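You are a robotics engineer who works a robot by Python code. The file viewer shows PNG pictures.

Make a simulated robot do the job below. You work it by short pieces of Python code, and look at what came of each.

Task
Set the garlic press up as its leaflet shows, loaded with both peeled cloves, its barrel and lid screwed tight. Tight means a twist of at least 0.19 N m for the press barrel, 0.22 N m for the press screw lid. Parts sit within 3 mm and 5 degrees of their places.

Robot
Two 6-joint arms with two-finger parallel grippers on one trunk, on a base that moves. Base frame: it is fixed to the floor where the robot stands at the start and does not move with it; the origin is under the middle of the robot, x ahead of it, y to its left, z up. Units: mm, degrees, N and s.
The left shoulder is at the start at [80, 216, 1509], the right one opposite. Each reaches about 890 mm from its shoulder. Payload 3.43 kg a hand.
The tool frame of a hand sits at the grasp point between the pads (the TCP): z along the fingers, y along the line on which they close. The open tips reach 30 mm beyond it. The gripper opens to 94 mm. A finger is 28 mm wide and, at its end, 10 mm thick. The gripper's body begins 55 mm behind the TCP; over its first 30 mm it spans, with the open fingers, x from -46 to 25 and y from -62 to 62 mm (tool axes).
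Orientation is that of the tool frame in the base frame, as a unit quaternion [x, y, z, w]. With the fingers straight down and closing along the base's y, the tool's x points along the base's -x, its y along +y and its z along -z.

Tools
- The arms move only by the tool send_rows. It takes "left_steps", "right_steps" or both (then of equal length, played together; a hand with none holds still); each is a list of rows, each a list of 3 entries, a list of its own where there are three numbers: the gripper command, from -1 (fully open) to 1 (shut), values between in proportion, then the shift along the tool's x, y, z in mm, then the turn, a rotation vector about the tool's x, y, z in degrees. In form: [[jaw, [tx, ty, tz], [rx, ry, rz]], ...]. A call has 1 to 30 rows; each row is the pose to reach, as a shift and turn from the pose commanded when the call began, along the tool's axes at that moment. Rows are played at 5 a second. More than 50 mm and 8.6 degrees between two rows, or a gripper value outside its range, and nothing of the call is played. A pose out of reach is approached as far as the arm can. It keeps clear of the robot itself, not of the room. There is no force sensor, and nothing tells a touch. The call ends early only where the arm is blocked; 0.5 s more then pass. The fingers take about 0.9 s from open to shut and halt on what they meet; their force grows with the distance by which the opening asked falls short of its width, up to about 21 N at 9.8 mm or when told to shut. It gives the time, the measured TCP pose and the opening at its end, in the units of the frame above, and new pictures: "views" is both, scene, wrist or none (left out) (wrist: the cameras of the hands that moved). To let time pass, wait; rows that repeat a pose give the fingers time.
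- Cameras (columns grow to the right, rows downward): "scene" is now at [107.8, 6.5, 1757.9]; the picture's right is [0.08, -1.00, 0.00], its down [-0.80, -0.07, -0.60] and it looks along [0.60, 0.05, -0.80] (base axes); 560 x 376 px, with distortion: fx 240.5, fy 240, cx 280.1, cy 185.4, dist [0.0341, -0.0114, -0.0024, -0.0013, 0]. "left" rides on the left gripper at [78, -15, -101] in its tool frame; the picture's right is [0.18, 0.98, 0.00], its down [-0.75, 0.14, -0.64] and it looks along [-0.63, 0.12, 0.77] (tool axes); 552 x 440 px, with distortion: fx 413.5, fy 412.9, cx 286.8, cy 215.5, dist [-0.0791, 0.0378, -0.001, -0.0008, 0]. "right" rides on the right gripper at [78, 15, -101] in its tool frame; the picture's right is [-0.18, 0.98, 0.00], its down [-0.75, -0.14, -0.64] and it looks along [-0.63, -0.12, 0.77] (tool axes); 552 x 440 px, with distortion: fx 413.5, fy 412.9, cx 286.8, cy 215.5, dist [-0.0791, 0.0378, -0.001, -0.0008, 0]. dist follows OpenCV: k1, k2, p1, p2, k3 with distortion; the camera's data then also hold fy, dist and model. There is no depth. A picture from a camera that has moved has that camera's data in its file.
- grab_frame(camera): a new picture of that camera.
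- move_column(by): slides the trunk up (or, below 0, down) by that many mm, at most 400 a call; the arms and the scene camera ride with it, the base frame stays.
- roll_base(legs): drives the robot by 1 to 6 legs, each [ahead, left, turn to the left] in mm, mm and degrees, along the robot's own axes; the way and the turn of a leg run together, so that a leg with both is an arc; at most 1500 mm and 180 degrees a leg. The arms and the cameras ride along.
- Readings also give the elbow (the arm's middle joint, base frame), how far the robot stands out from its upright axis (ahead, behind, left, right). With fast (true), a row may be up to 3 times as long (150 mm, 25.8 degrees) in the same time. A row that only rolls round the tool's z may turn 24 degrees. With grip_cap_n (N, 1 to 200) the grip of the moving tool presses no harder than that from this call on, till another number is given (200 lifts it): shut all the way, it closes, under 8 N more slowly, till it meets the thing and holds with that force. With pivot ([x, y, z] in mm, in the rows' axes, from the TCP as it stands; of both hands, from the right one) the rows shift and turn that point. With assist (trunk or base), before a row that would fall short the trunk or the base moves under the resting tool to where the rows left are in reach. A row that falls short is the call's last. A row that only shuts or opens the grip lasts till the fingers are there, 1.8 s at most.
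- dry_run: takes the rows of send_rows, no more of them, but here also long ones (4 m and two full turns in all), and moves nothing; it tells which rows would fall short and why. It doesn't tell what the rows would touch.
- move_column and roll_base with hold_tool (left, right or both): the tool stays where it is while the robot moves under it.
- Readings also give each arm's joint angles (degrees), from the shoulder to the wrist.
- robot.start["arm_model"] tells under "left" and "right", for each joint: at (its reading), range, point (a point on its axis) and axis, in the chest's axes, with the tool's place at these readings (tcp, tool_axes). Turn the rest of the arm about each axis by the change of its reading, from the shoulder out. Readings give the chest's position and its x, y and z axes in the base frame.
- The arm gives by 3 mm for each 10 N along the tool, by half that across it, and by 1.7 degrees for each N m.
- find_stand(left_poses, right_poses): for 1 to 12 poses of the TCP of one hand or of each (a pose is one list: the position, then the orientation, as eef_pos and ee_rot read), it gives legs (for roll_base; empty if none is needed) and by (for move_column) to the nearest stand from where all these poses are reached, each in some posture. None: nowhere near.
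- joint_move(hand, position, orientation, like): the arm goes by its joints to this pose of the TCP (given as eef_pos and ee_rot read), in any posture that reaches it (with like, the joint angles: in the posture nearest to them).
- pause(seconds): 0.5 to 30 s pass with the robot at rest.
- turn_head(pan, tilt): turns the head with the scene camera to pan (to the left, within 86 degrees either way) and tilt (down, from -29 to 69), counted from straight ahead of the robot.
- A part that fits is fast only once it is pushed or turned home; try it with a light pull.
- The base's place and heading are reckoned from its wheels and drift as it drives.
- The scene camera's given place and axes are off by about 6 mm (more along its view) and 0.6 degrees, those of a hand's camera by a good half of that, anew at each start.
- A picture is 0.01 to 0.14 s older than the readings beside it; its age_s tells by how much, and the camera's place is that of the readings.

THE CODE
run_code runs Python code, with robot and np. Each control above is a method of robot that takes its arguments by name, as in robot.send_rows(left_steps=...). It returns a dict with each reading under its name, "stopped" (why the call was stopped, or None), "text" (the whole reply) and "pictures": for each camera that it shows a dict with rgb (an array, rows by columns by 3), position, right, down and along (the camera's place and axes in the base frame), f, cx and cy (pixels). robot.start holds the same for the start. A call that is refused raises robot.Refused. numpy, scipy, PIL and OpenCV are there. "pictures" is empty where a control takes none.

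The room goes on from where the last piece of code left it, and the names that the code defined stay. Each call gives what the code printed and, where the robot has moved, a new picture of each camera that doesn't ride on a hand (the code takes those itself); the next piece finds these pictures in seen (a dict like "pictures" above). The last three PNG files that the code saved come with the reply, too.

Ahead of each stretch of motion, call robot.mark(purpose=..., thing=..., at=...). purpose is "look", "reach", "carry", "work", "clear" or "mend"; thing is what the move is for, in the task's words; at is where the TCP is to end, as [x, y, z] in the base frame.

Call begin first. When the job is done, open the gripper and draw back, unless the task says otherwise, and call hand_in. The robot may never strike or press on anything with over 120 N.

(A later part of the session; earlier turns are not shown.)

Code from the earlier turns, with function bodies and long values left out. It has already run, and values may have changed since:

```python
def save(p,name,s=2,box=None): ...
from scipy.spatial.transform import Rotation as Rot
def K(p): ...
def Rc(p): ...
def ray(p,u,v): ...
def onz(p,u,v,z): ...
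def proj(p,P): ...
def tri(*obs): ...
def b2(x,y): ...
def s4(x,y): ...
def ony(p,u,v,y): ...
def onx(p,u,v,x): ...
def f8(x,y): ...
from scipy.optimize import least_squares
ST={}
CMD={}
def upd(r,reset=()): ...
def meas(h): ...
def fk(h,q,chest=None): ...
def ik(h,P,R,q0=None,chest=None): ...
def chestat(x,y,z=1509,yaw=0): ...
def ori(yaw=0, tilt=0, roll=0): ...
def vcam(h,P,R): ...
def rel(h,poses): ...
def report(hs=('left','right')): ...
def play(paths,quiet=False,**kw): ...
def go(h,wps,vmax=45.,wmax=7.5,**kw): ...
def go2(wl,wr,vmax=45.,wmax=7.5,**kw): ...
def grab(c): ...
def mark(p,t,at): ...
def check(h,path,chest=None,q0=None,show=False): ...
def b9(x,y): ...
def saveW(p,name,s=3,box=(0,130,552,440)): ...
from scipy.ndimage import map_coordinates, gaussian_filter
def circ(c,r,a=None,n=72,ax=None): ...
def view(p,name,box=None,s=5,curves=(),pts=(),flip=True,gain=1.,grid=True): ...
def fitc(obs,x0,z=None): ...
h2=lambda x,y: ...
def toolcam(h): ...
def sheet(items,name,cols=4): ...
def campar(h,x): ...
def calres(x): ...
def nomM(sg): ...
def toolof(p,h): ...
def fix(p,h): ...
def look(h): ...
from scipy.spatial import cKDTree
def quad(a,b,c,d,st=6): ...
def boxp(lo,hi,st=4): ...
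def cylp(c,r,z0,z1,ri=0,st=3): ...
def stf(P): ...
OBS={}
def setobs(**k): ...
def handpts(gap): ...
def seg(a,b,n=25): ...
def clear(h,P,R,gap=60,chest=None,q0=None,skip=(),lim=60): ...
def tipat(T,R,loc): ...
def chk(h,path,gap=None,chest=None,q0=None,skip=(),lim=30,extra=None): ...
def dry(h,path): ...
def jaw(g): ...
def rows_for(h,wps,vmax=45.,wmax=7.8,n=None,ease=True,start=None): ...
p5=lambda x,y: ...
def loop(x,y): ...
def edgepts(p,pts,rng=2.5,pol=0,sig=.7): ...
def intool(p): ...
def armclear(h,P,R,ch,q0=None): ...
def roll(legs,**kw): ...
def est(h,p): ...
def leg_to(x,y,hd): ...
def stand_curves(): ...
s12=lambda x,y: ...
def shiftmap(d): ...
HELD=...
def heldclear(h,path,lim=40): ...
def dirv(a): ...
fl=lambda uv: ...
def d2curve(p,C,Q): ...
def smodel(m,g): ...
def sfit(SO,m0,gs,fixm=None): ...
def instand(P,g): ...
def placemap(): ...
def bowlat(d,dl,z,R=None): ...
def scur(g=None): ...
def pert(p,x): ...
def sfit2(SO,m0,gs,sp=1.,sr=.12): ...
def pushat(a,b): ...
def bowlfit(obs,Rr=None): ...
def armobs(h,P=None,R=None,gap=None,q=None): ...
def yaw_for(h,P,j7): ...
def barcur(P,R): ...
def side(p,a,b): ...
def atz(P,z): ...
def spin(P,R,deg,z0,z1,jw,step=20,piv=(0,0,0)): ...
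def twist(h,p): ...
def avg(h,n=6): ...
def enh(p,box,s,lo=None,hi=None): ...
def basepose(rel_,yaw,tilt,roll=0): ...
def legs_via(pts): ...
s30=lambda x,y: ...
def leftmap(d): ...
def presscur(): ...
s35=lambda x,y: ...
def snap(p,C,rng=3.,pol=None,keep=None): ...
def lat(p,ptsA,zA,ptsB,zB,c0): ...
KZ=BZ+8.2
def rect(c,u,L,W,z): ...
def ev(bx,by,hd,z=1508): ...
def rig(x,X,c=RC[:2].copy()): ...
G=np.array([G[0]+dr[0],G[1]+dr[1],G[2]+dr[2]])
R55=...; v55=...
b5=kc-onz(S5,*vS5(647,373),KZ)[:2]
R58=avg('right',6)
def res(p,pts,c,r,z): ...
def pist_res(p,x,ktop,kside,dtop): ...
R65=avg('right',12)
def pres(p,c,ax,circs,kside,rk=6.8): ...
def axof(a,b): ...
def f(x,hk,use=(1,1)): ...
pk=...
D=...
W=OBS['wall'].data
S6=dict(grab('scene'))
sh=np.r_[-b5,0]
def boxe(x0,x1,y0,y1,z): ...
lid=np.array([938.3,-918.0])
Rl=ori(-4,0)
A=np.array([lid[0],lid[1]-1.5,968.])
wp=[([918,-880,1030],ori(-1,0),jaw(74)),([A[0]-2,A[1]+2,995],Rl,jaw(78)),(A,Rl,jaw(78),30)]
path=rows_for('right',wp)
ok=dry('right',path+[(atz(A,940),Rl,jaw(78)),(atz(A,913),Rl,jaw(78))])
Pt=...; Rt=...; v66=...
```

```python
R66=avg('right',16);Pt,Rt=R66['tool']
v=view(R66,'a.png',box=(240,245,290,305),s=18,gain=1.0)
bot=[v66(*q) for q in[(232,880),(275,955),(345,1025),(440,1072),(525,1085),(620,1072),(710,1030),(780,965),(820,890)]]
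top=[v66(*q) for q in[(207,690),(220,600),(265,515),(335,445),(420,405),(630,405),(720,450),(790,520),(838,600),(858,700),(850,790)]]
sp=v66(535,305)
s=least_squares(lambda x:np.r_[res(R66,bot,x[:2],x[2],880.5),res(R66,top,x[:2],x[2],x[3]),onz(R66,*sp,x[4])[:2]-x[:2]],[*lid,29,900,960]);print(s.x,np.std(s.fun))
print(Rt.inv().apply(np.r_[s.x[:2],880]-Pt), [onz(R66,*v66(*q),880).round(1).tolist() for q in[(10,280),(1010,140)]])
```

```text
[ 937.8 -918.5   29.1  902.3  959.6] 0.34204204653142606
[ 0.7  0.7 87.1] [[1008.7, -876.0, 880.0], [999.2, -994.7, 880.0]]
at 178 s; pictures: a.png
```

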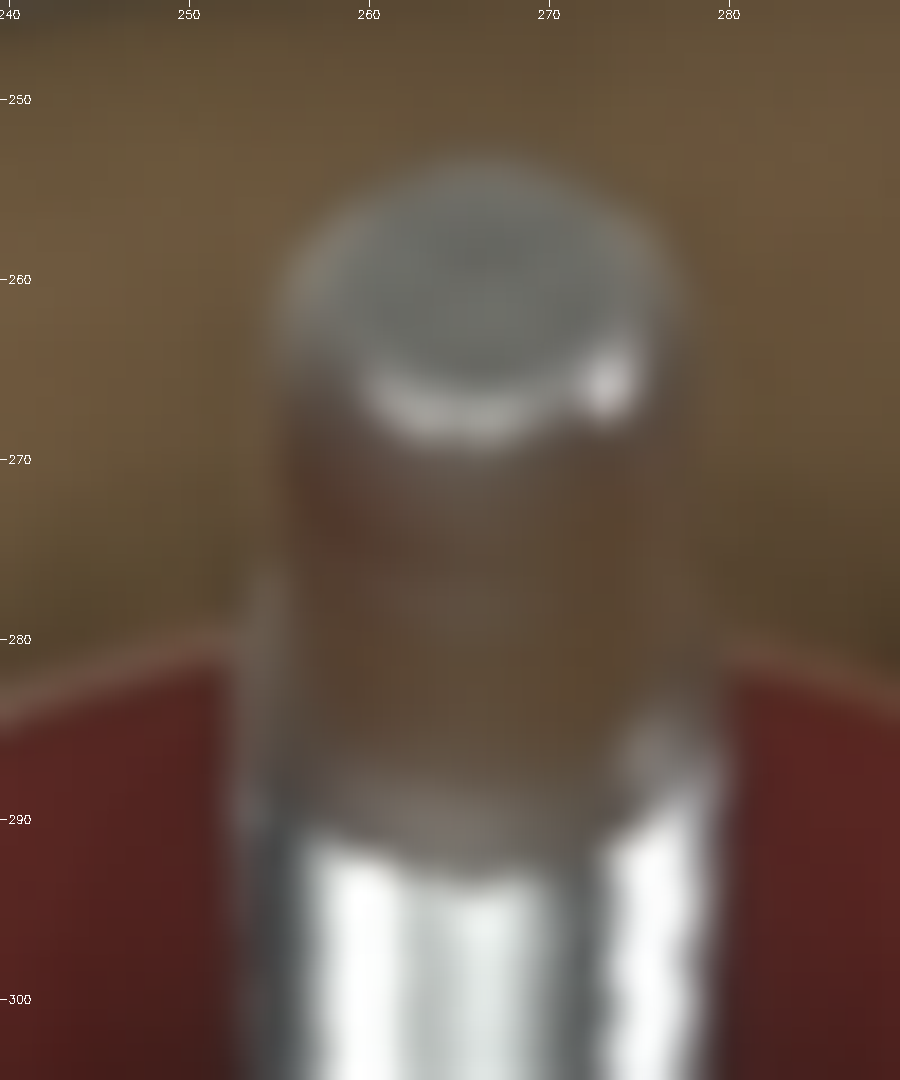

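```python
Pg=np.array([938.5,-919.5,914.0])
r=go('right',[(Pg,Rl,jaw(72),25)])
R67=avg('right',8);Pt,Rt=R67['tool'];print(Pt)
cvl=[circ([937.8,-918.5,880.5],29.1),circ([937.8,-918.5,902.3],29.1),seg([937.8,-918.5,907],[937.8,-918.5,959.6])]
v67=view(R67,'a.png',box=(140,140,400,390),s=5,gain=1.5,curves=cvl)
```

```text
right at [ 936.4 -917.1  913.6] err [-2.1  2.4 -0.4] rot err [ 0.1 -0.  -0.1] gap 71.2 q [ -2.9  35.1   0.   40.5   0.2 -75.5  37.4]
base [309.6, -1067.4, 30.5] chest [310.8, -1068.0, 1509.6] t 179.6
[ 938.9 -917.5  912.4]
at 180 s; pictures: scene, a.png
```

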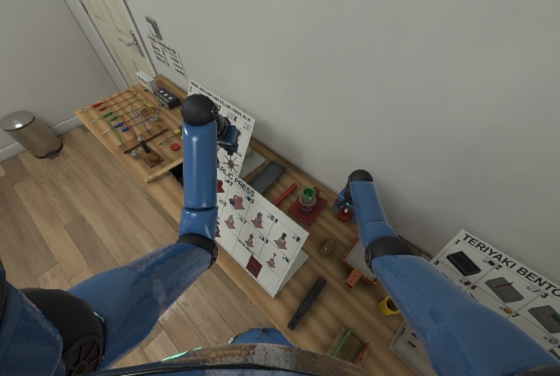

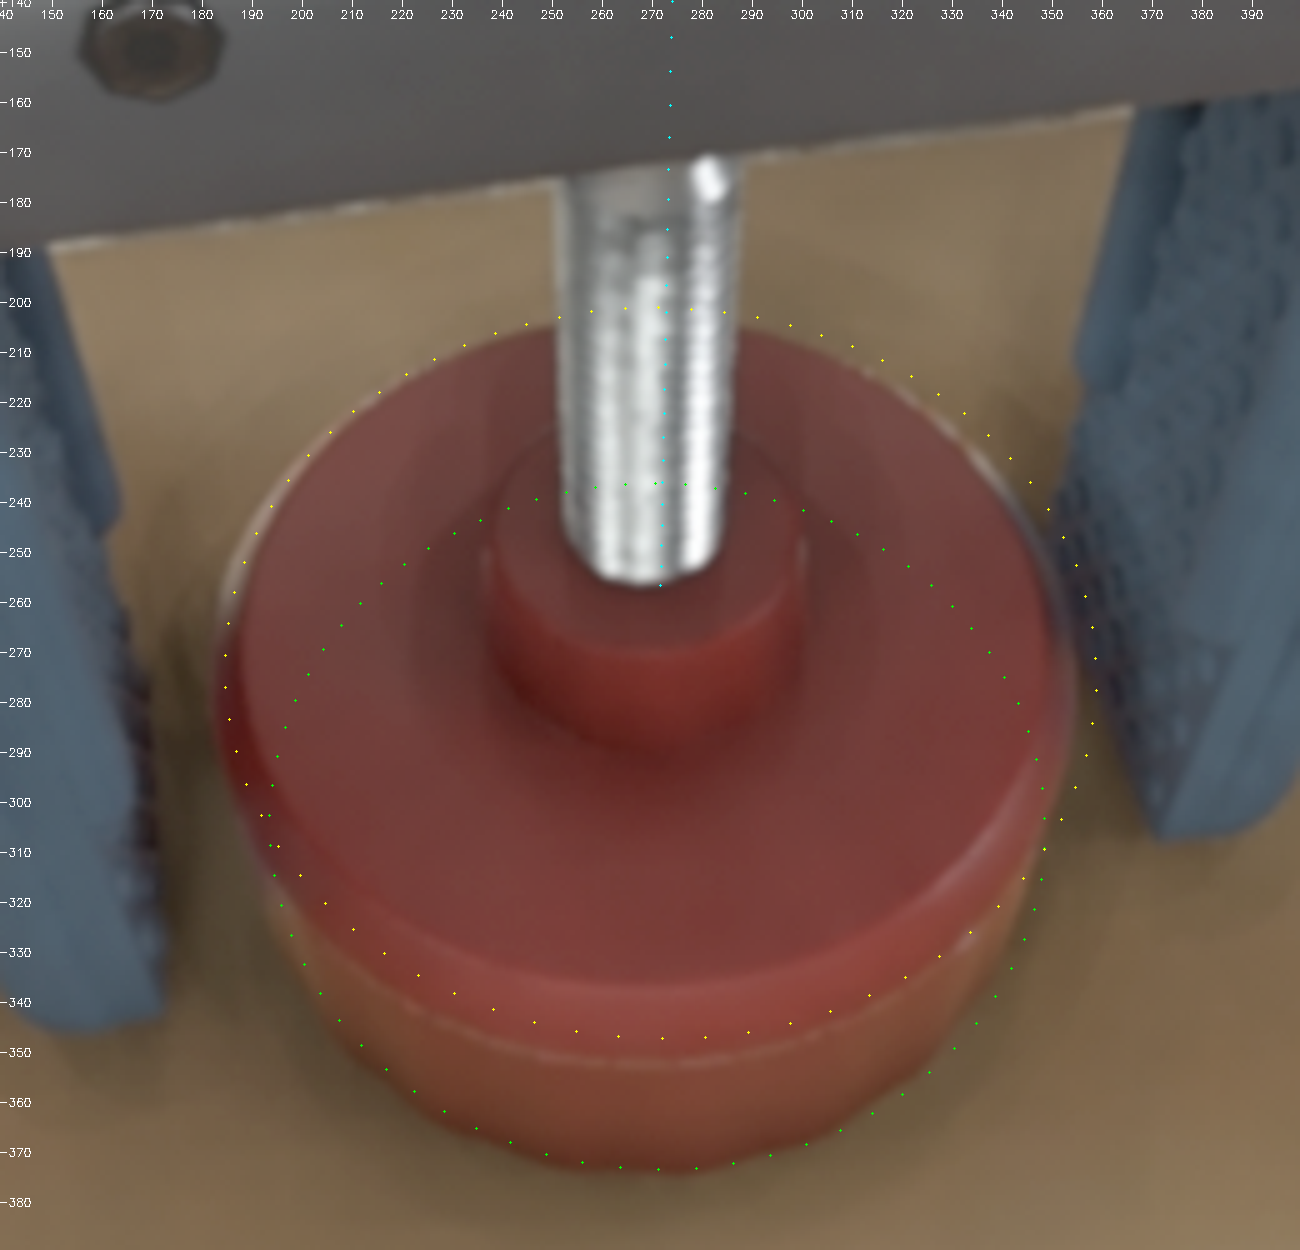

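```python
it=intool(R67)
bot=[v67(*q) for q in[(268,905),(310,1000),(385,1085),(470,1130),(560,1162),(660,1175),(760,1160),(860,1115),(950,1045),(1010,960),(1035,880)]]
mid=[v67(*q) for q in[(213,700),(232,800),(290,905),(400,1005),(520,1053),(640,1067),(780,1048),(900,997),(1000,905),(1060,790),(1078,690)]]
tf=[v67(*q) for q in[(243,680),(265,775),(330,865),(420,932),(530,973),(640,985),(780,968),(890,918),(980,835),(1035,740),(1047,660),(1025,550),(960,445),(870,378),(760,333),(540,333),(420,380),(330,450),(270,545)]]
for zb in(31.5,32.5,33.5):
    s=least_squares(lambda x:np.r_[res(it,bot,x[:2],x[2],zb),res(it,mid,x[:2],x[2],x[3]),res(it,tf,x[:2],x[4],x[5])],[0,0,29,13,27,10]);print(zb,s.x,np.std(s.fun))
print(fk('right',ST['right_joint angles'])[0])
```

```text
31.5 [ 1.  -0.2 29.3 13.5 26.6  8.6] 0.20816290050610065
32.5 [ 0.4 -0.3 29.6 14.4 26.7  9.5] 0.20968133032713962
33.5 [-0.2 -0.4 29.8 15.3 26.9 10.3] 0.21119976014818323
[ 937.4 -917.9  914.8]
at 180 s; pictures: none, as the robot has not moved
```

```python
r=play({'right':[(Pg,Rl,1.0)]})
R68=avg('right',8);Pt,Rt=R68['tool'];print(Pt)
it=intool(R68)
v68=view(it,'a.png',box=(140,140,400,390),s=5,gain=1.5,curves=[circ([0,0,32.8],29.5),circ([0,0,14.7],29.5),circ([0,0,9.7],26.7)])
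```

```text
right at [ 936.9 -916.8  913.9] err [-1.6  2.7 -0.1] rot err [ 0.1 -0.  -0.1] gap 58.0 q [ -2.9  35.5   0.   39.8   0.2 -75.2  37.4]
base [309.6, -1067.4, 30.5] chest [309.2, -1068.8, 1508.3] t 181.4
[ 939.3 -917.1  912.6]
at 181 s; pictures: scene, a.png
```

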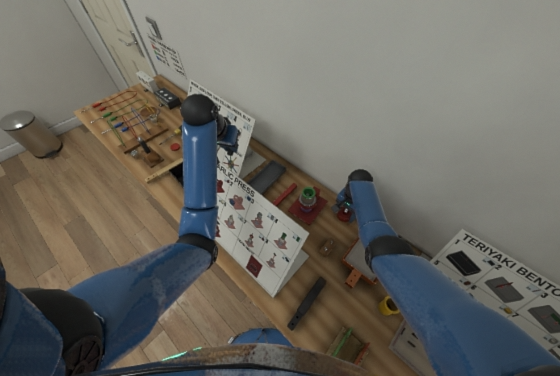

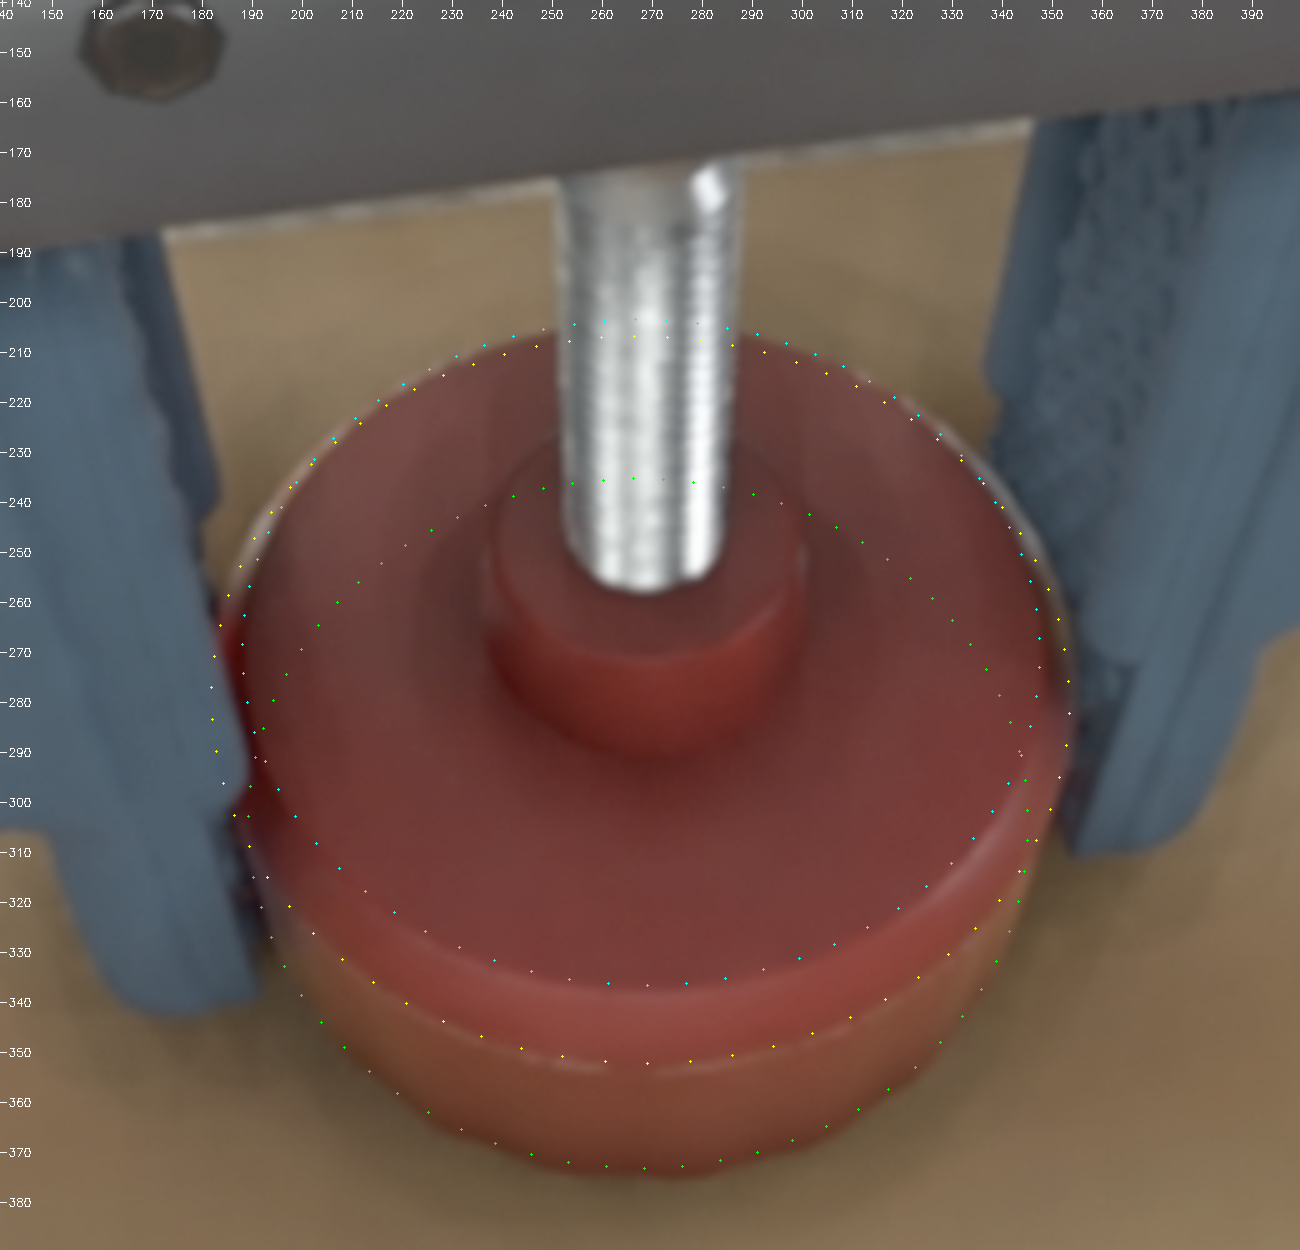

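```python
kc=np.array([867.6,-777.3]);lc=np.array([0.5,-0.3,33.0])
HELD['right']=np.vstack([circ([0.5,-.3,z],29.6,n=48) for z in(10,33)])
OBS.pop('lid',None)
P,R=CMD['right']
YW=207.
A=np.r_[kc+[1.5,-2.0],1057.]
wp=[([936,-916,962],ori(-4,0),1.0,30),([912,-880,1035],ori(14,0),1.0),([888,-830,1066],ori(65,0),1.0),([872,-792,1068],ori(135,0),1.0),(A,ori(YW,0),1.0)]
path=rows_for('right',wp,vmax=40,wmax=18,n=18)
print(max(np.degrees((a[1].inv()*b[1]).magnitude()) for a,b in zip(path,path[1:])),max(np.linalg.norm(a[0]-b[0]) for a,b in zip(path,path[1:])))
qs=chk('right',path,gap=58,lim=40);heldclear('right',path);ok=dry('right',path)
sp_=spin(atz(A,1022),ori(YW,0),325,1022,1015,1.0)
chk('right',sp_,gap=58,lim=45,q0=qs[-1],skip=('basket','barrel'))
```

```text
15.210632255350315 38.39957932308039
right 18 rows; ik 0 qmin [ -18.3   31.2    0.    44.5    0.  -103.6 -158.3] qmax [ -2.8  39.6   0.   69.7   0.  -78.8  37.5] [(16, 'body-wall'), (17, 'fing-table'), (23, 'fing-basket'), (24, 'fore-wall'), (24, 'neck-wall'), (31, 'fing-barrel'), (38, 'cam-wall')]
held {'wall': 37, 'barrel': 28, 'basket': 20}
right hand would fall short: row 16, 17, 18 (row 16: joint 6 at its end (1 is at the shoulder); short by 2.0 mm and 53.0 degrees; another posture of the arm reaches the last pose; with assist the robot looks for a place from which the rows are in reach)
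right 17 rows; ik 0 qmin [ -18.3   39.8    0.    50.4    0.   -91.7 -139.2] qmax [-18.3  40.    0.   51.9   0.  -90.4 166.7] [(33, 'fing-ring'), (34, 'fing-col'), (39, 'cam-wall'), (39, 'elb-leaf')]
at 181 s; pictures: scene
```

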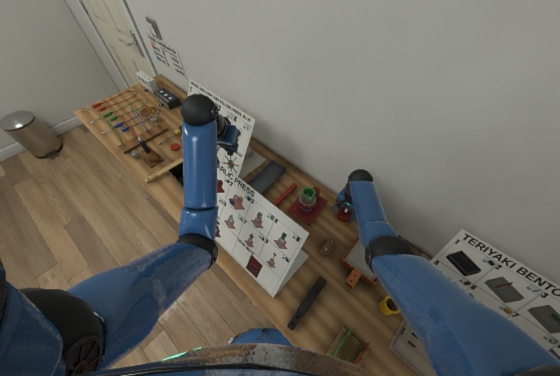

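```python
def rel(h,poses):
    P0,R0_=CMD[h];out=[];prev=np.zeros(3)
    for P,R,j in poses:
        v=np.degrees((R0_.inv()*R).as_rotvec());n=np.linalg.norm(v)
        if n>1e-6:
            c=[v,v*(n-360)/n];v=min(c,key=lambda x:np.linalg.norm(x-prev))
        prev=v
        out.append([float(np.clip(j,-1,1)),[float(x) for x in R0_.inv().apply(P-P0)],[float(x) for x in v]])
    return out
print(np.array([r_[2] for r_ in rel('right',path)])[-5:])
ok=dry('right',path)
```

```text
[[   0.     0.  -157. ]
 [   0.     0.  -172.2]
 [  -0.     0.  -187.4]
 [  -0.     0.  -202.6]
 [  -0.     0.  -211. ]]
every row is in reach
at 181 s; pictures: scene
```

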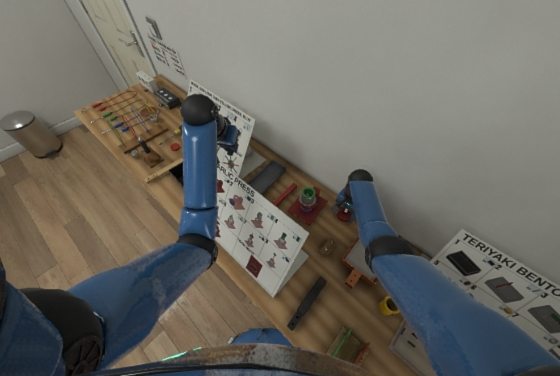

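```python
B=np.r_[kc+[1.5,-2.0],1064.]
wp=[([936,-916,962],ori(-4,0),1.0,30),([912,-880,1035],ori(14,0),1.0),([885,-825,1068],ori(60,0),1.0),(B,ori(120,0),1.0)]
path=rows_for('right',wp,vmax=36,wmax=16,n=13)
print(max(np.degrees((a[1].inv()*b[1]).magnitude()) for a,b in zip(path,path[1:])),max(np.linalg.norm(a[0]-b[0]) for a,b in zip(path,path[1:])))
qs=chk('right',path,gap=58,lim=30);heldclear('right',path);ok=dry('right',path)
if ok:
    mark('carry','press screw lid',atz(B,1023))
    r=play({'right':path},fast=True)
    R69=avg('right',6);Pt,Rt=R69['tool'];print(Pt)
    def lidcv(p,c=kc):
        Pt,Rt=p['tool'];return [Rt.apply(circ(lc,29.5))+Pt,circ(np.r_[c,KZ],24.2),circ(np.r_[c,960],33),circ(np.r_[c,951.8],37.4)]
    v69=view(R69,'a.png',box=(160,200,380,440),s=5,gain=1.5,curves=lidcv(R69))
```

```text
14.0014506425128 35.135614781732706
right 13 rows; ik 0 qmin [ -18.3   31.2    0.    44.9    0.  -103.8  -71.3] qmax [ -2.8  39.6   0.   69.9   0.  -79.1  37.5] [(15, 'body-wall'), (18, 'fing-table'), (24, 'fore-wall'), (24, 'neck-wall'), (28, 'fing-basket')]
held {'wall': 37, 'barrel': 35, 'basket': 27}
every row is in reach
right at [ 867.8 -778.3 1063.5] err [-1.3  1.  -0.5] rot err [-0.3  0.   0.2] gap 58.0 q [-18.7  39.5   0.   60.   -0.2 -99.7 -71.2]
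base [309.6, -1067.4, 30.5] chest [310.1, -1067.8, 1508.5] t 184.5
[ 868.7 -776.4 1063. ]
at 184 s; pictures: scene, a.png
```

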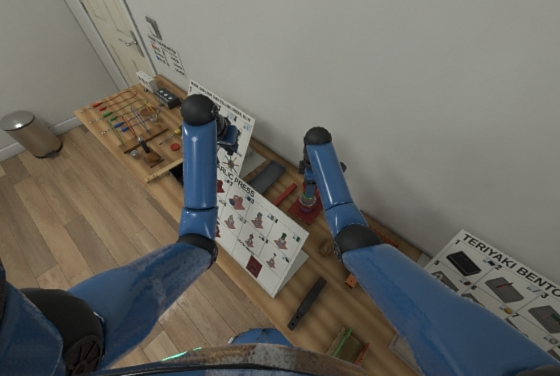

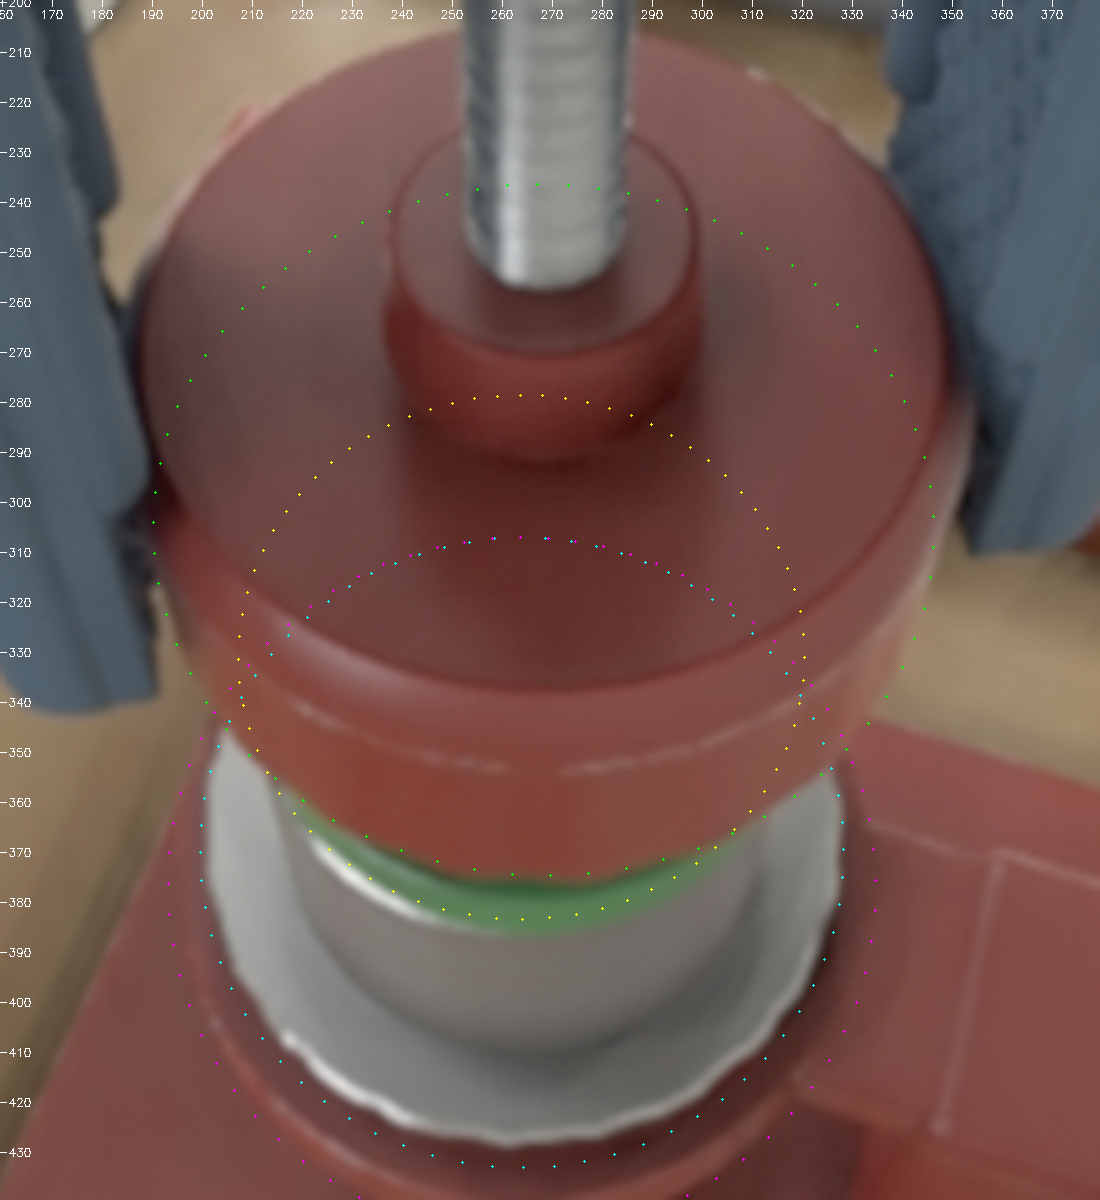

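```python
fl55=[v55(*q) for q in[(262,760),(246,850),(255,930),(300,1030),(380,1110),(470,1150),(560,1159),(660,1140),(750,1095),(810,1020),(855,930),(868,850),(858,770),(835,715)]]
s=least_squares(lambda x:res(R55,fl55,np.array([866.6,-776.2]),x[0],x[1]),[33,960]);print('flange R,z',s.x,np.std(s.fun));RF,ZF=s.x
fl69=[v69(*q) for q in[(207,790),(210,900),(245,985),(285,1045),(345,1095),(410,1128),(505,1148),(600,1140),(700,1098),(780,1020),(825,940),(843,850),(838,790)]]
lb69=[v69(*q) for q in[(195,690),(235,742),(300,800),(400,855),(480,879),(550,884),(620,876),(700,847),(780,805),(850,745),(895,680)]]
n1,l1,d1=lat(R69,lb69,Pt[2]-33,fl69,ZF,kc)
print(CMD['right'][0],meas('right')[0],Pt,fk('right',ST['right_joint angles'])[0])
```

```text
flange R,z [ 33.  960.5] 0.2898934155195528
held (array([ 869.4, -777.6,   29.1, 1030. ]), 0.16) target (array([ 867.3, -776. ,   32.8,  960.5]), 0.09) d [-2.   1.6] n [-0.94, -0.34] lat 1.37
[ 869.1 -779.3 1064. ] [ 867.8 -778.3 1063.5] [ 868.7 -776.4 1063. ] [ 866.4 -777.1 1063.4]
at 184 s; pictures: none, as the robot has not moved
```

```python
P,R=CMD['right'];A=np.r_[P[:2]+[-1.6,0.5],1049.]
path=rows_for('right',[(A,ori(YW,0),1.0)],wmax=18,n=6)
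r=play({'right':path},fast=True)
R70=avg('right',6);Pt,Rt=R70['tool'];print(Pt)
v70=view(R70,'a.png',box=(160,200,380,440),s=5,gain=1.5,curves=lidcv(R70))
```

```text
right at [ 866.8 -776.2 1050.9] err [-0.7  2.6  1.9] rot err [-0.1  0.1 -0.2] gap 58.0 q [ -18.7   39.5    0.    57.7    0.   -97.4 -157.6]
base [309.6, -1067.4, 30.5] chest [310.1, -1067.8, 1508.5] t 186.7
[ 866.3 -776.5 1050. ]
at 187 s; pictures: scene, a.png
```

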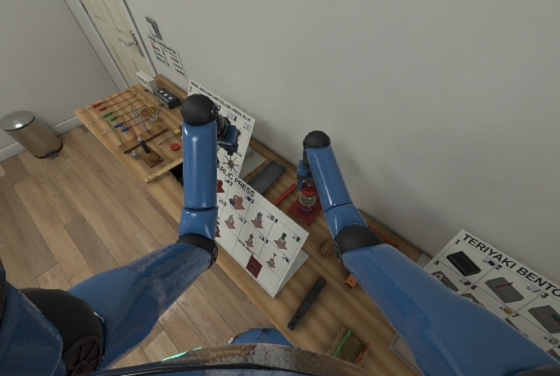

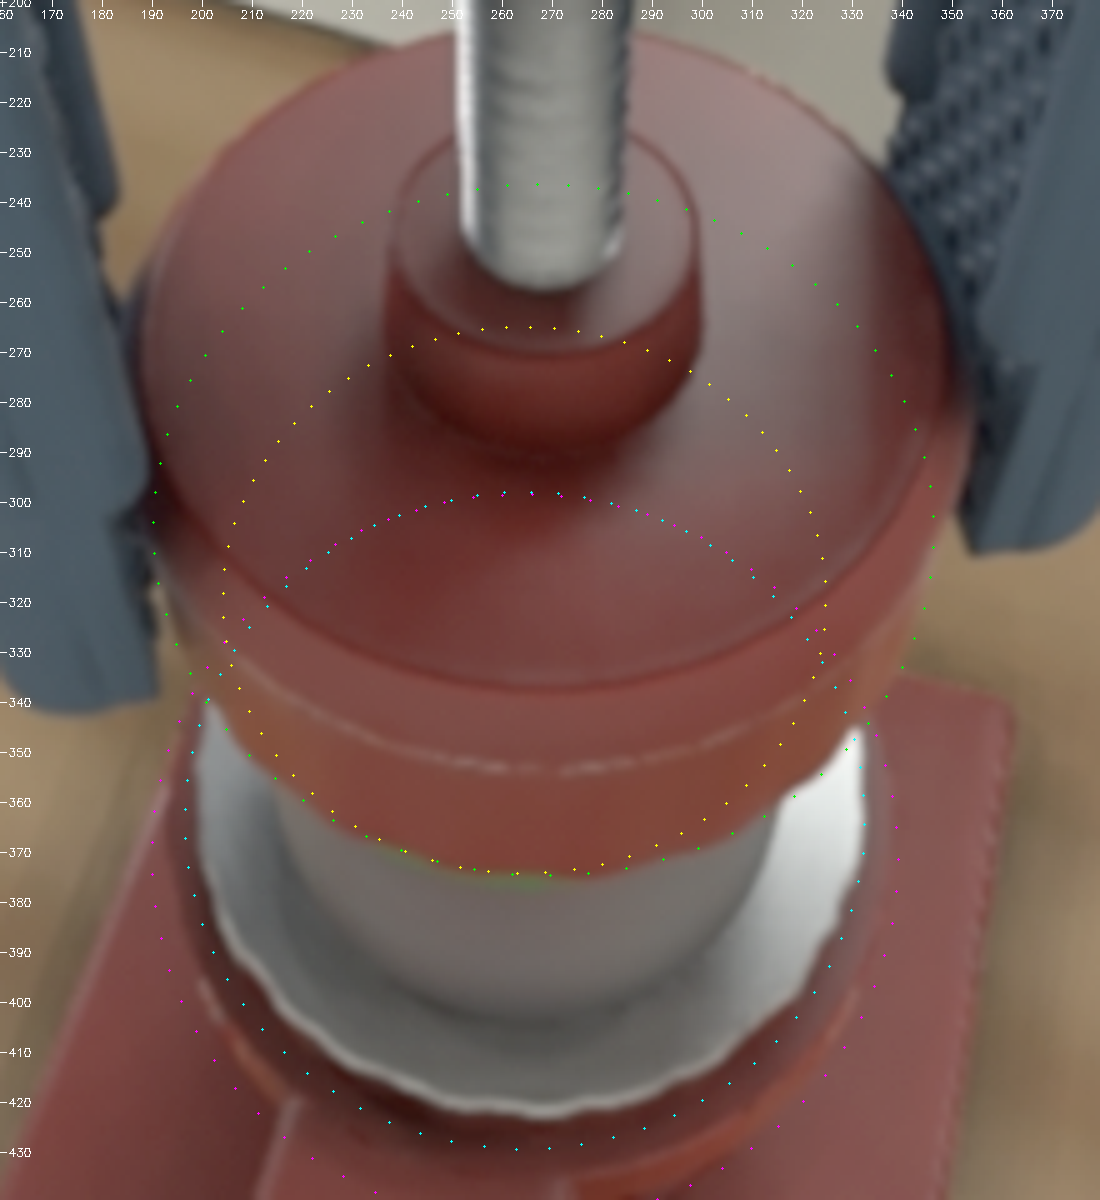

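```python
fl70=[v70(*q) for q in[(199,740),(199,830),(213,910),(270,1000),(335,1065),(440,1108),(545,1118),(640,1102),(735,1055),(800,1000),(840,920),(863,840),(864,760)]]
lb70=[v70(*q) for q in[(210,700),(250,760),(300,805),(400,853),(480,874),(590,877),(660,861),(720,842),(790,795),(850,735)]]
n2,l2,d2=lat(R70,lb70,Pt[2]-33,fl70,ZF,kc)
c1=(np.array([867.8,-778.3])+[868.7,-776.4]+[866.4,-777.1])/3
c2=(meas('right')[0]+Pt+fk('right',ST['right_joint angles'])[0])[:2]/3
print(c1,c2)
# lid centre: in-hand offset turns with the hand
o1=R69['tool'][1].apply(lc)[:2];o2=Rt.apply(lc)[:2];mv=(c2+o2)-(c1+o1);print('lid moved',mv,o1,o2)
print('needed',np.linalg.solve(np.array([n1,n2]),[l1-n1@mv,l2]))
```

```text
held (array([ 868.1, -775.9,   28.2, 1017. ]), 0.12) target (array([ 865.6, -777.3,   32.8,  960.5]), 0.21) d [-2.5 -1.4] n [0.27, -0.96] lat 0.62
[ 867.6 -777.3] [ 866.4 -776.4]
lid moved [-1.5  1.7] [ 0.5 -0.4] [0.2 0.4]
needed [-0.3 -0.7]
at 187 s; pictures: none, as the robot has not moved
```

```python
P,R=CMD['right'];P2=P+np.array([0.1,-0.9,0])
r=play({'right':[(atz(P2,z),R,1.0) for z in(1041,1034,1028,1024,1021)]})
R71=avg('right',6);Pt,Rt=R71['tool'];twist('right',R71)
v71=view(R71,'a.png',box=(160,200,380,440),s=5,gain=1.5,curves=lidcv(R71))
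```

```text
right at [ 865.2 -777.8 1025.2] err [-2.4  1.9  4.2] rot err [-0.3  0.2 -0.2] gap 58.0 q [ -18.6   39.6    0.    52.9    0.1  -92.9 -157.7]
base [309.5, -1067.4, 30.5] chest [308.5, -1069.7, 1509.6] t 188.0
lag [0.18, 0.17, 0.27] mean 0.21 pos [ 865.8 -778.6 1025.8] err [-1.8  1.1  4.8] j7 -157.7 gap 58.0
at 188 s; pictures: scene, a.png
```

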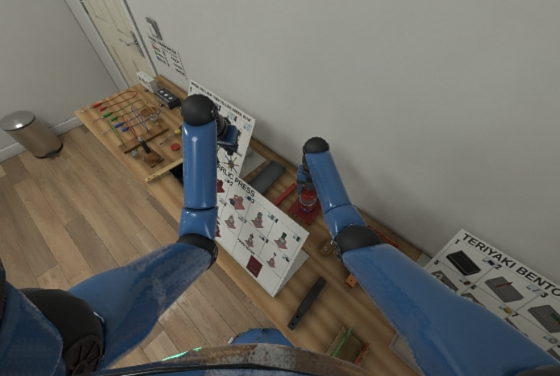

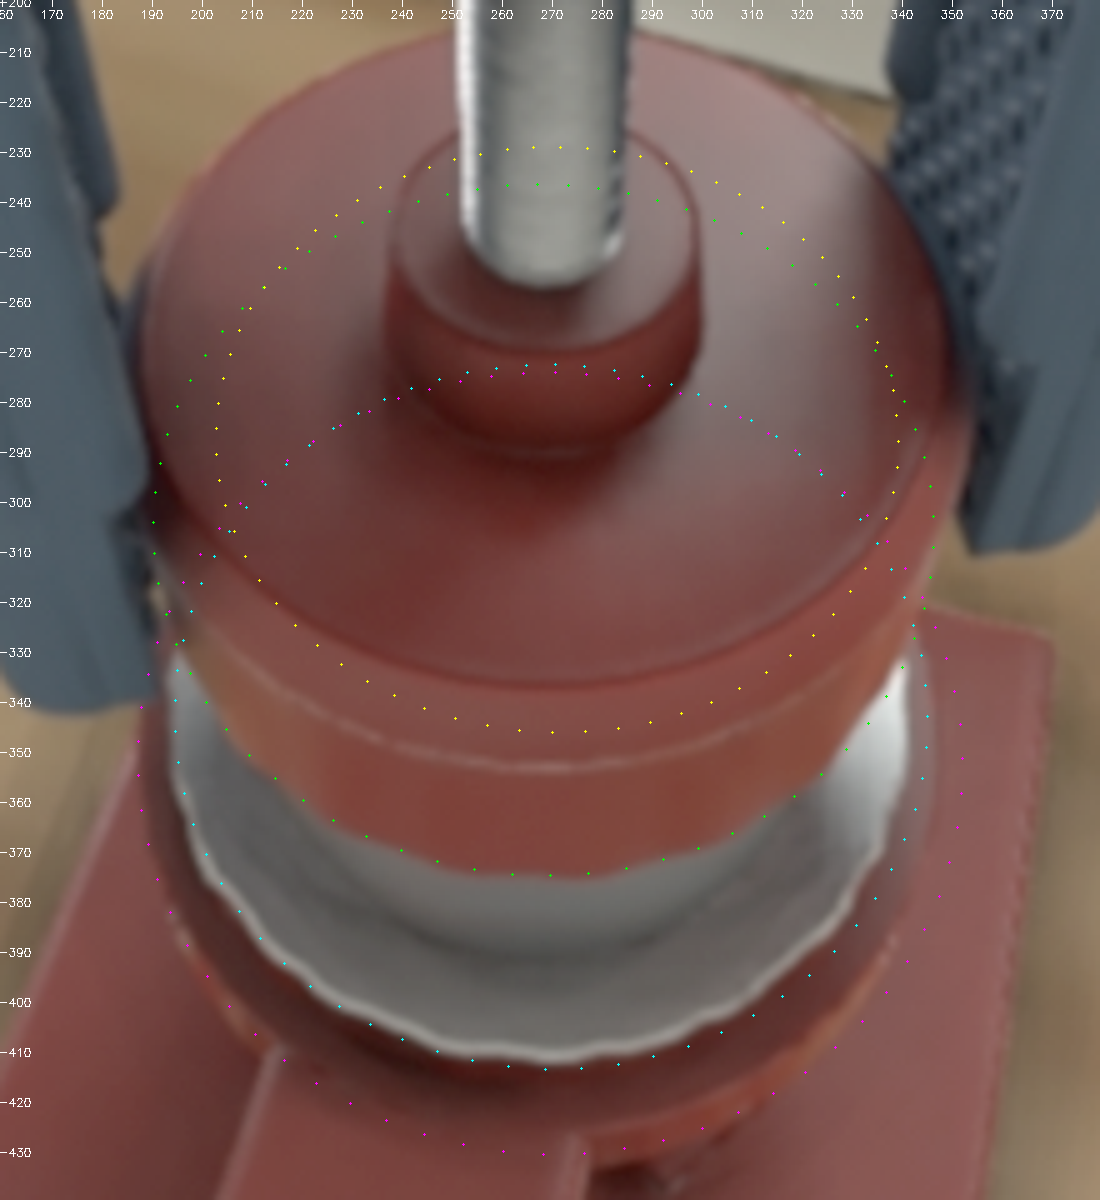

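```python
fl71=[v71(*q) for q in[(169,700),(174,790),(200,875),(260,955),(335,1010),(440,1055),(550,1064),(660,1048),(760,1000),(840,925),(885,850),(905,760),(908,690)]]
lb71=[v71(*q) for q in[(205,690),(250,757),(330,825),(400,852),(470,873),(590,877),(660,860),(720,840),(830,765),(880,690)]]
n3,l3,d3=lat(R71,lb71,Pt[2]-33,fl71,ZF,kc)
Sa=grab('scene')
if abs(l3)<1.3:
    P,R=CMD['right']
    mark('work','press screw lid',atz(P,1022))
    r=play({'right':spin(P,R,180,1021,1019.2,1.0,step=20,piv=(0.5,-0.3,0))},fast=True)
    R72=avg('right',6);Pt,Rt=R72['tool'];twist('right',R72)
    v72=view(R72,'a.png',box=(120,160,440,440),s=4,gain=1.5,curves=lidcv(R72)+scur(G)[:1])
```

```text
held (array([ 868.9, -778. ,   28.3,  992.3]), 0.14) target (array([ 868.5, -778.3,   32.5,  960.5]), 0.19) d [-0.4 -0.3] n [0.27, -0.96] lat 0.15
right at [ 867.2 -777.6 1023.9] err [-1.   1.1  4.7] rot err [-0.   0.1  0.3] gap 58.0 q [-18.6  39.7   0.   52.5   0.1 -92.3  21.7]
base [309.6, -1067.4, 30.5] chest [309.4, -1069.8, 1507.7] t 190.2
lag [-0.29, -0.38, -0.33] mean -0.33 pos [ 867.  -777.5 1023.6] err [-1.2  1.2  4.4] j7 21.7 gap 58.0
at 190 s; pictures: scene, a.png
```

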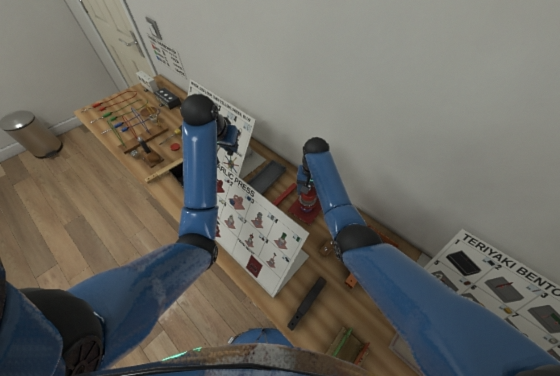

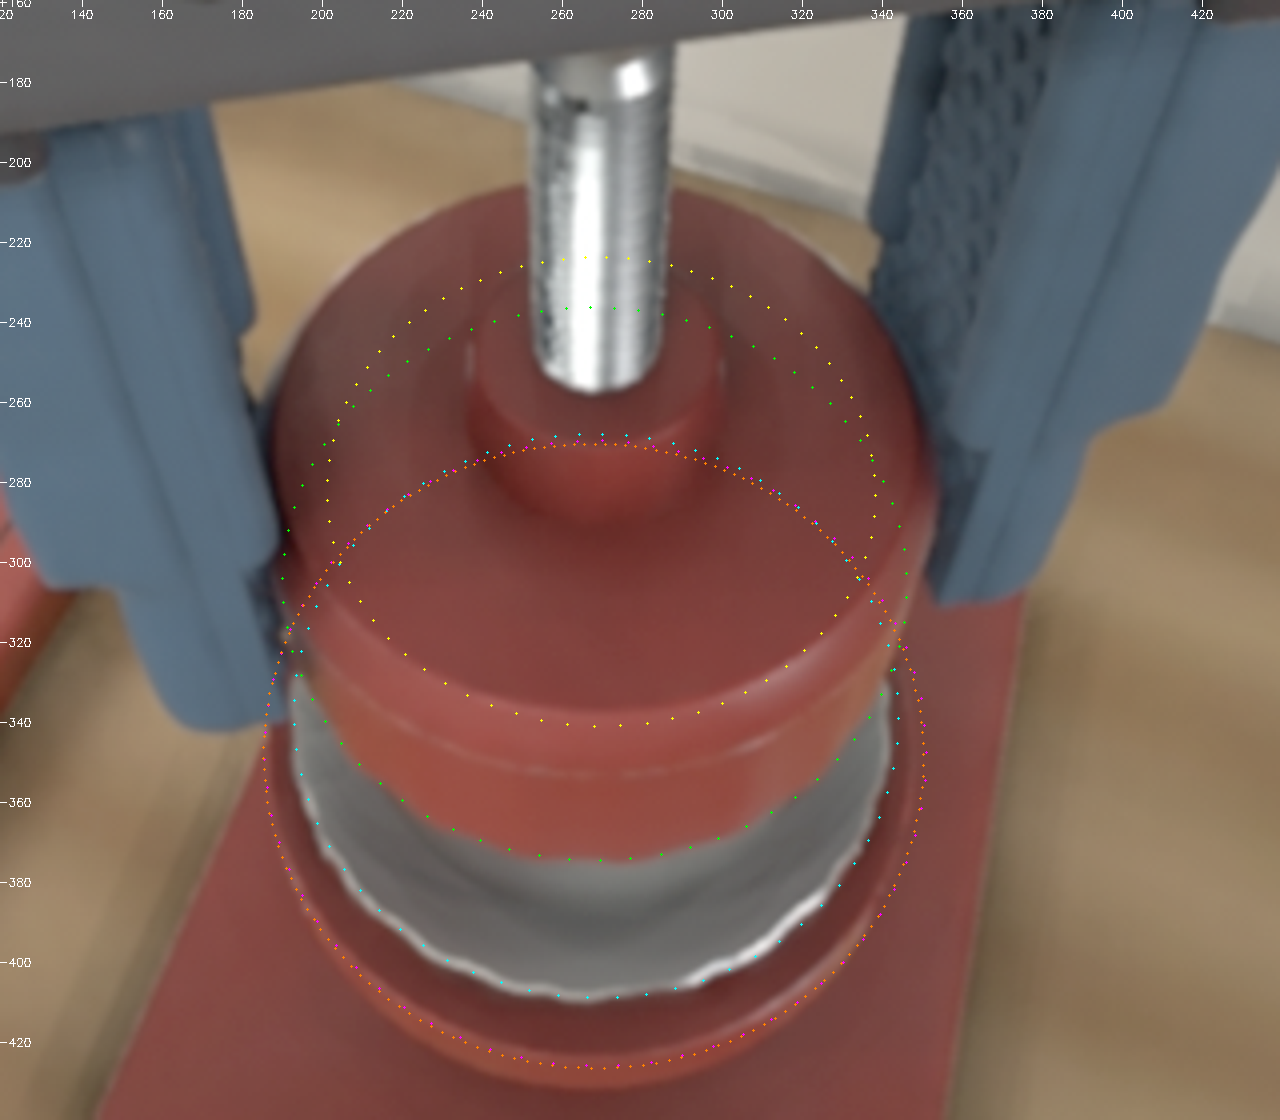

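```python
def edge(p,a,b,z=889.5,rng=4):
    """refine a straight edge between two picked points; returns heading mod 90 and a point"""
    a=np.array(a);b=np.array(b);t=(b-a)/np.linalg.norm(b-a);n=np.array([-t[1],t[0]]);im=gaussian_filter(p['rgb'].astype(float),(.7,.7,0));X=[]
    for q in np.linspace(a,b,30):
        s_=np.arange(-rng,rng,.1);xy=q+s_[:,None]*n
        v=np.array([map_coordinates(im[...,k],[xy[:,1],xy[:,0]],order=1) for k in range(3)]);g=np.abs(np.gradient(v[0]-v[1]))
        k=g.argmax();w=np.clip(g-g[k]*.5,0,None);X.append(onz(p,*(xy.T@w/w.sum()),z)[:2])
    X=np.array(X);c=X.mean(0);u_=np.linalg.svd(X-c)[2][0];an=(np.degrees(np.arctan2(u_[1],u_[0]))+45)%90-45
    return round(an,2),round(abs((c-kc)@np.array([-u_[1],u_[0]])),1),round(float(np.std((X-c)@np.array([-u_[1],u_[0]]))),2)
print('R55',edge(R55,v55(152,1190),v55(162,530)),edge(R55,v55(1000,1190),v55(868,580)))
print('R72',edge(R72,v72(104,1108),v72(245,780)),edge(R72,v72(948,1108),v72(1023,620)))
```

```text
R55 (np.float64(0.72), np.float64(54.9), 0.09) (np.float64(0.64), np.float64(53.0), 0.08)
R72 (np.float64(-0.23), np.float64(54.5), 0.07) (np.float64(-0.08), np.float64(53.6), 0.07)
at 190 s; pictures: none, as the robot has not moved
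```

```python
P,R=CMD['right']
r=play({'right':spin(P,R,80,1019.2,1017.5,1.0,step=20,piv=(0.5,-0.3,0))},fast=True)
R73=avg('right',6);Pt,Rt=R73['tool'];twist('right',R73)
def plate(yaw=0.,c=kc):
    Rz=Rot.from_euler('z',yaw,degrees=True)
    return np.vstack([Rz.apply(seg([-75,s_*54,0],[85,s_*54,0],40))+np.r_[c,889.5] for s_ in(1,-1)])
v73=view(R73,'a.png',box=(60,160,500,440),s=3,gain=1.5,curves=lidcv(R73)+[plate(0.3)])
```

```text
right at [ 866.4 -777.8 1023. ] err [-2.   1.6  5.5] rot err [0.3 0.  0.3] gap 58.0 q [-18.5  39.5   0.   52.8   0.2 -92.2 101.6]
base [309.6, -1067.4, 30.5] chest [308.6, -1069.0, 1508.5] t 191.4
lag [-0.28, -0.4, -0.33] mean -0.34 pos [ 866.  -778.2 1022.9] err [-2.4  1.2  5.4] j7 101.6 gap 58.0
at 191 s; pictures: scene, a.png
```

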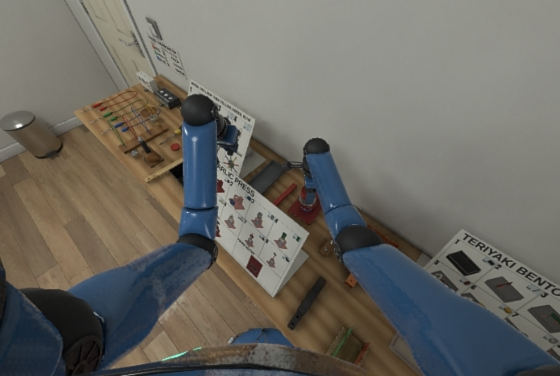

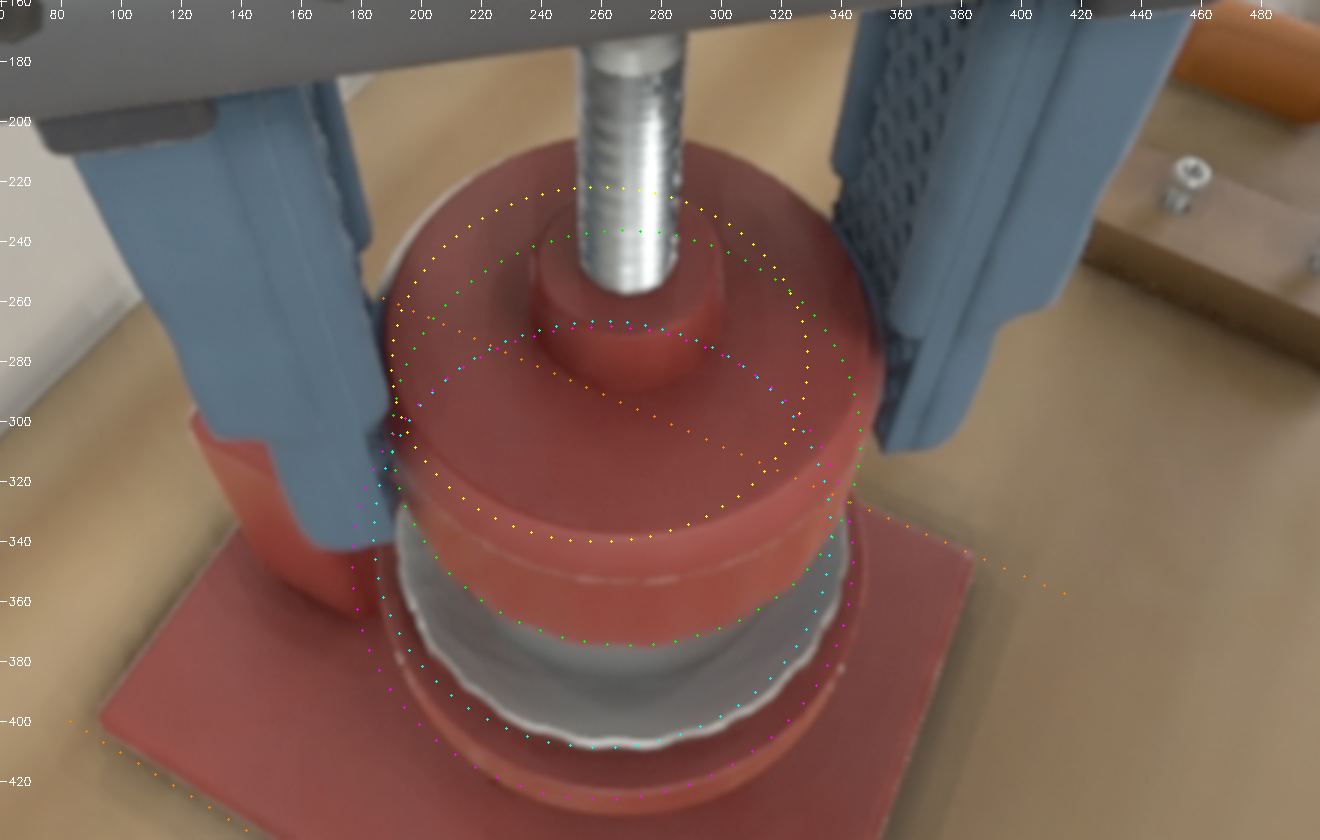

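```python
P,R=CMD['right']
r=play({'right':spin(P,R,30,1017.5,1016.8,1.0,step=15,piv=(0.5,-0.3,0))},fast=True)
R74=avg('right',6);Pt,Rt=R74['tool'];twist('right',R74)
v74=view(R74,'a.png',box=(60,160,500,440),s=3,gain=1.5,curves=lidcv(R74)+[plate(0.3)])
```

```text
right at [ 866.  -778.  1022.7] err [-2.3  1.7  5.9] rot err [0.2 0.  0.5] gap 58.0 q [-18.6  39.4   0.   52.7   0.1 -92.1 131.6]
base [309.6, -1067.4, 30.5] chest [309.2, -1069.0, 1508.3] t 192.2
lag [-0.54, -0.48, -0.41] mean -0.48 pos [ 866.2 -778.3 1022.9] err [-2.1  1.3  6.1] j7 131.6 gap 58.0
at 192 s; pictures: scene, a.png
```

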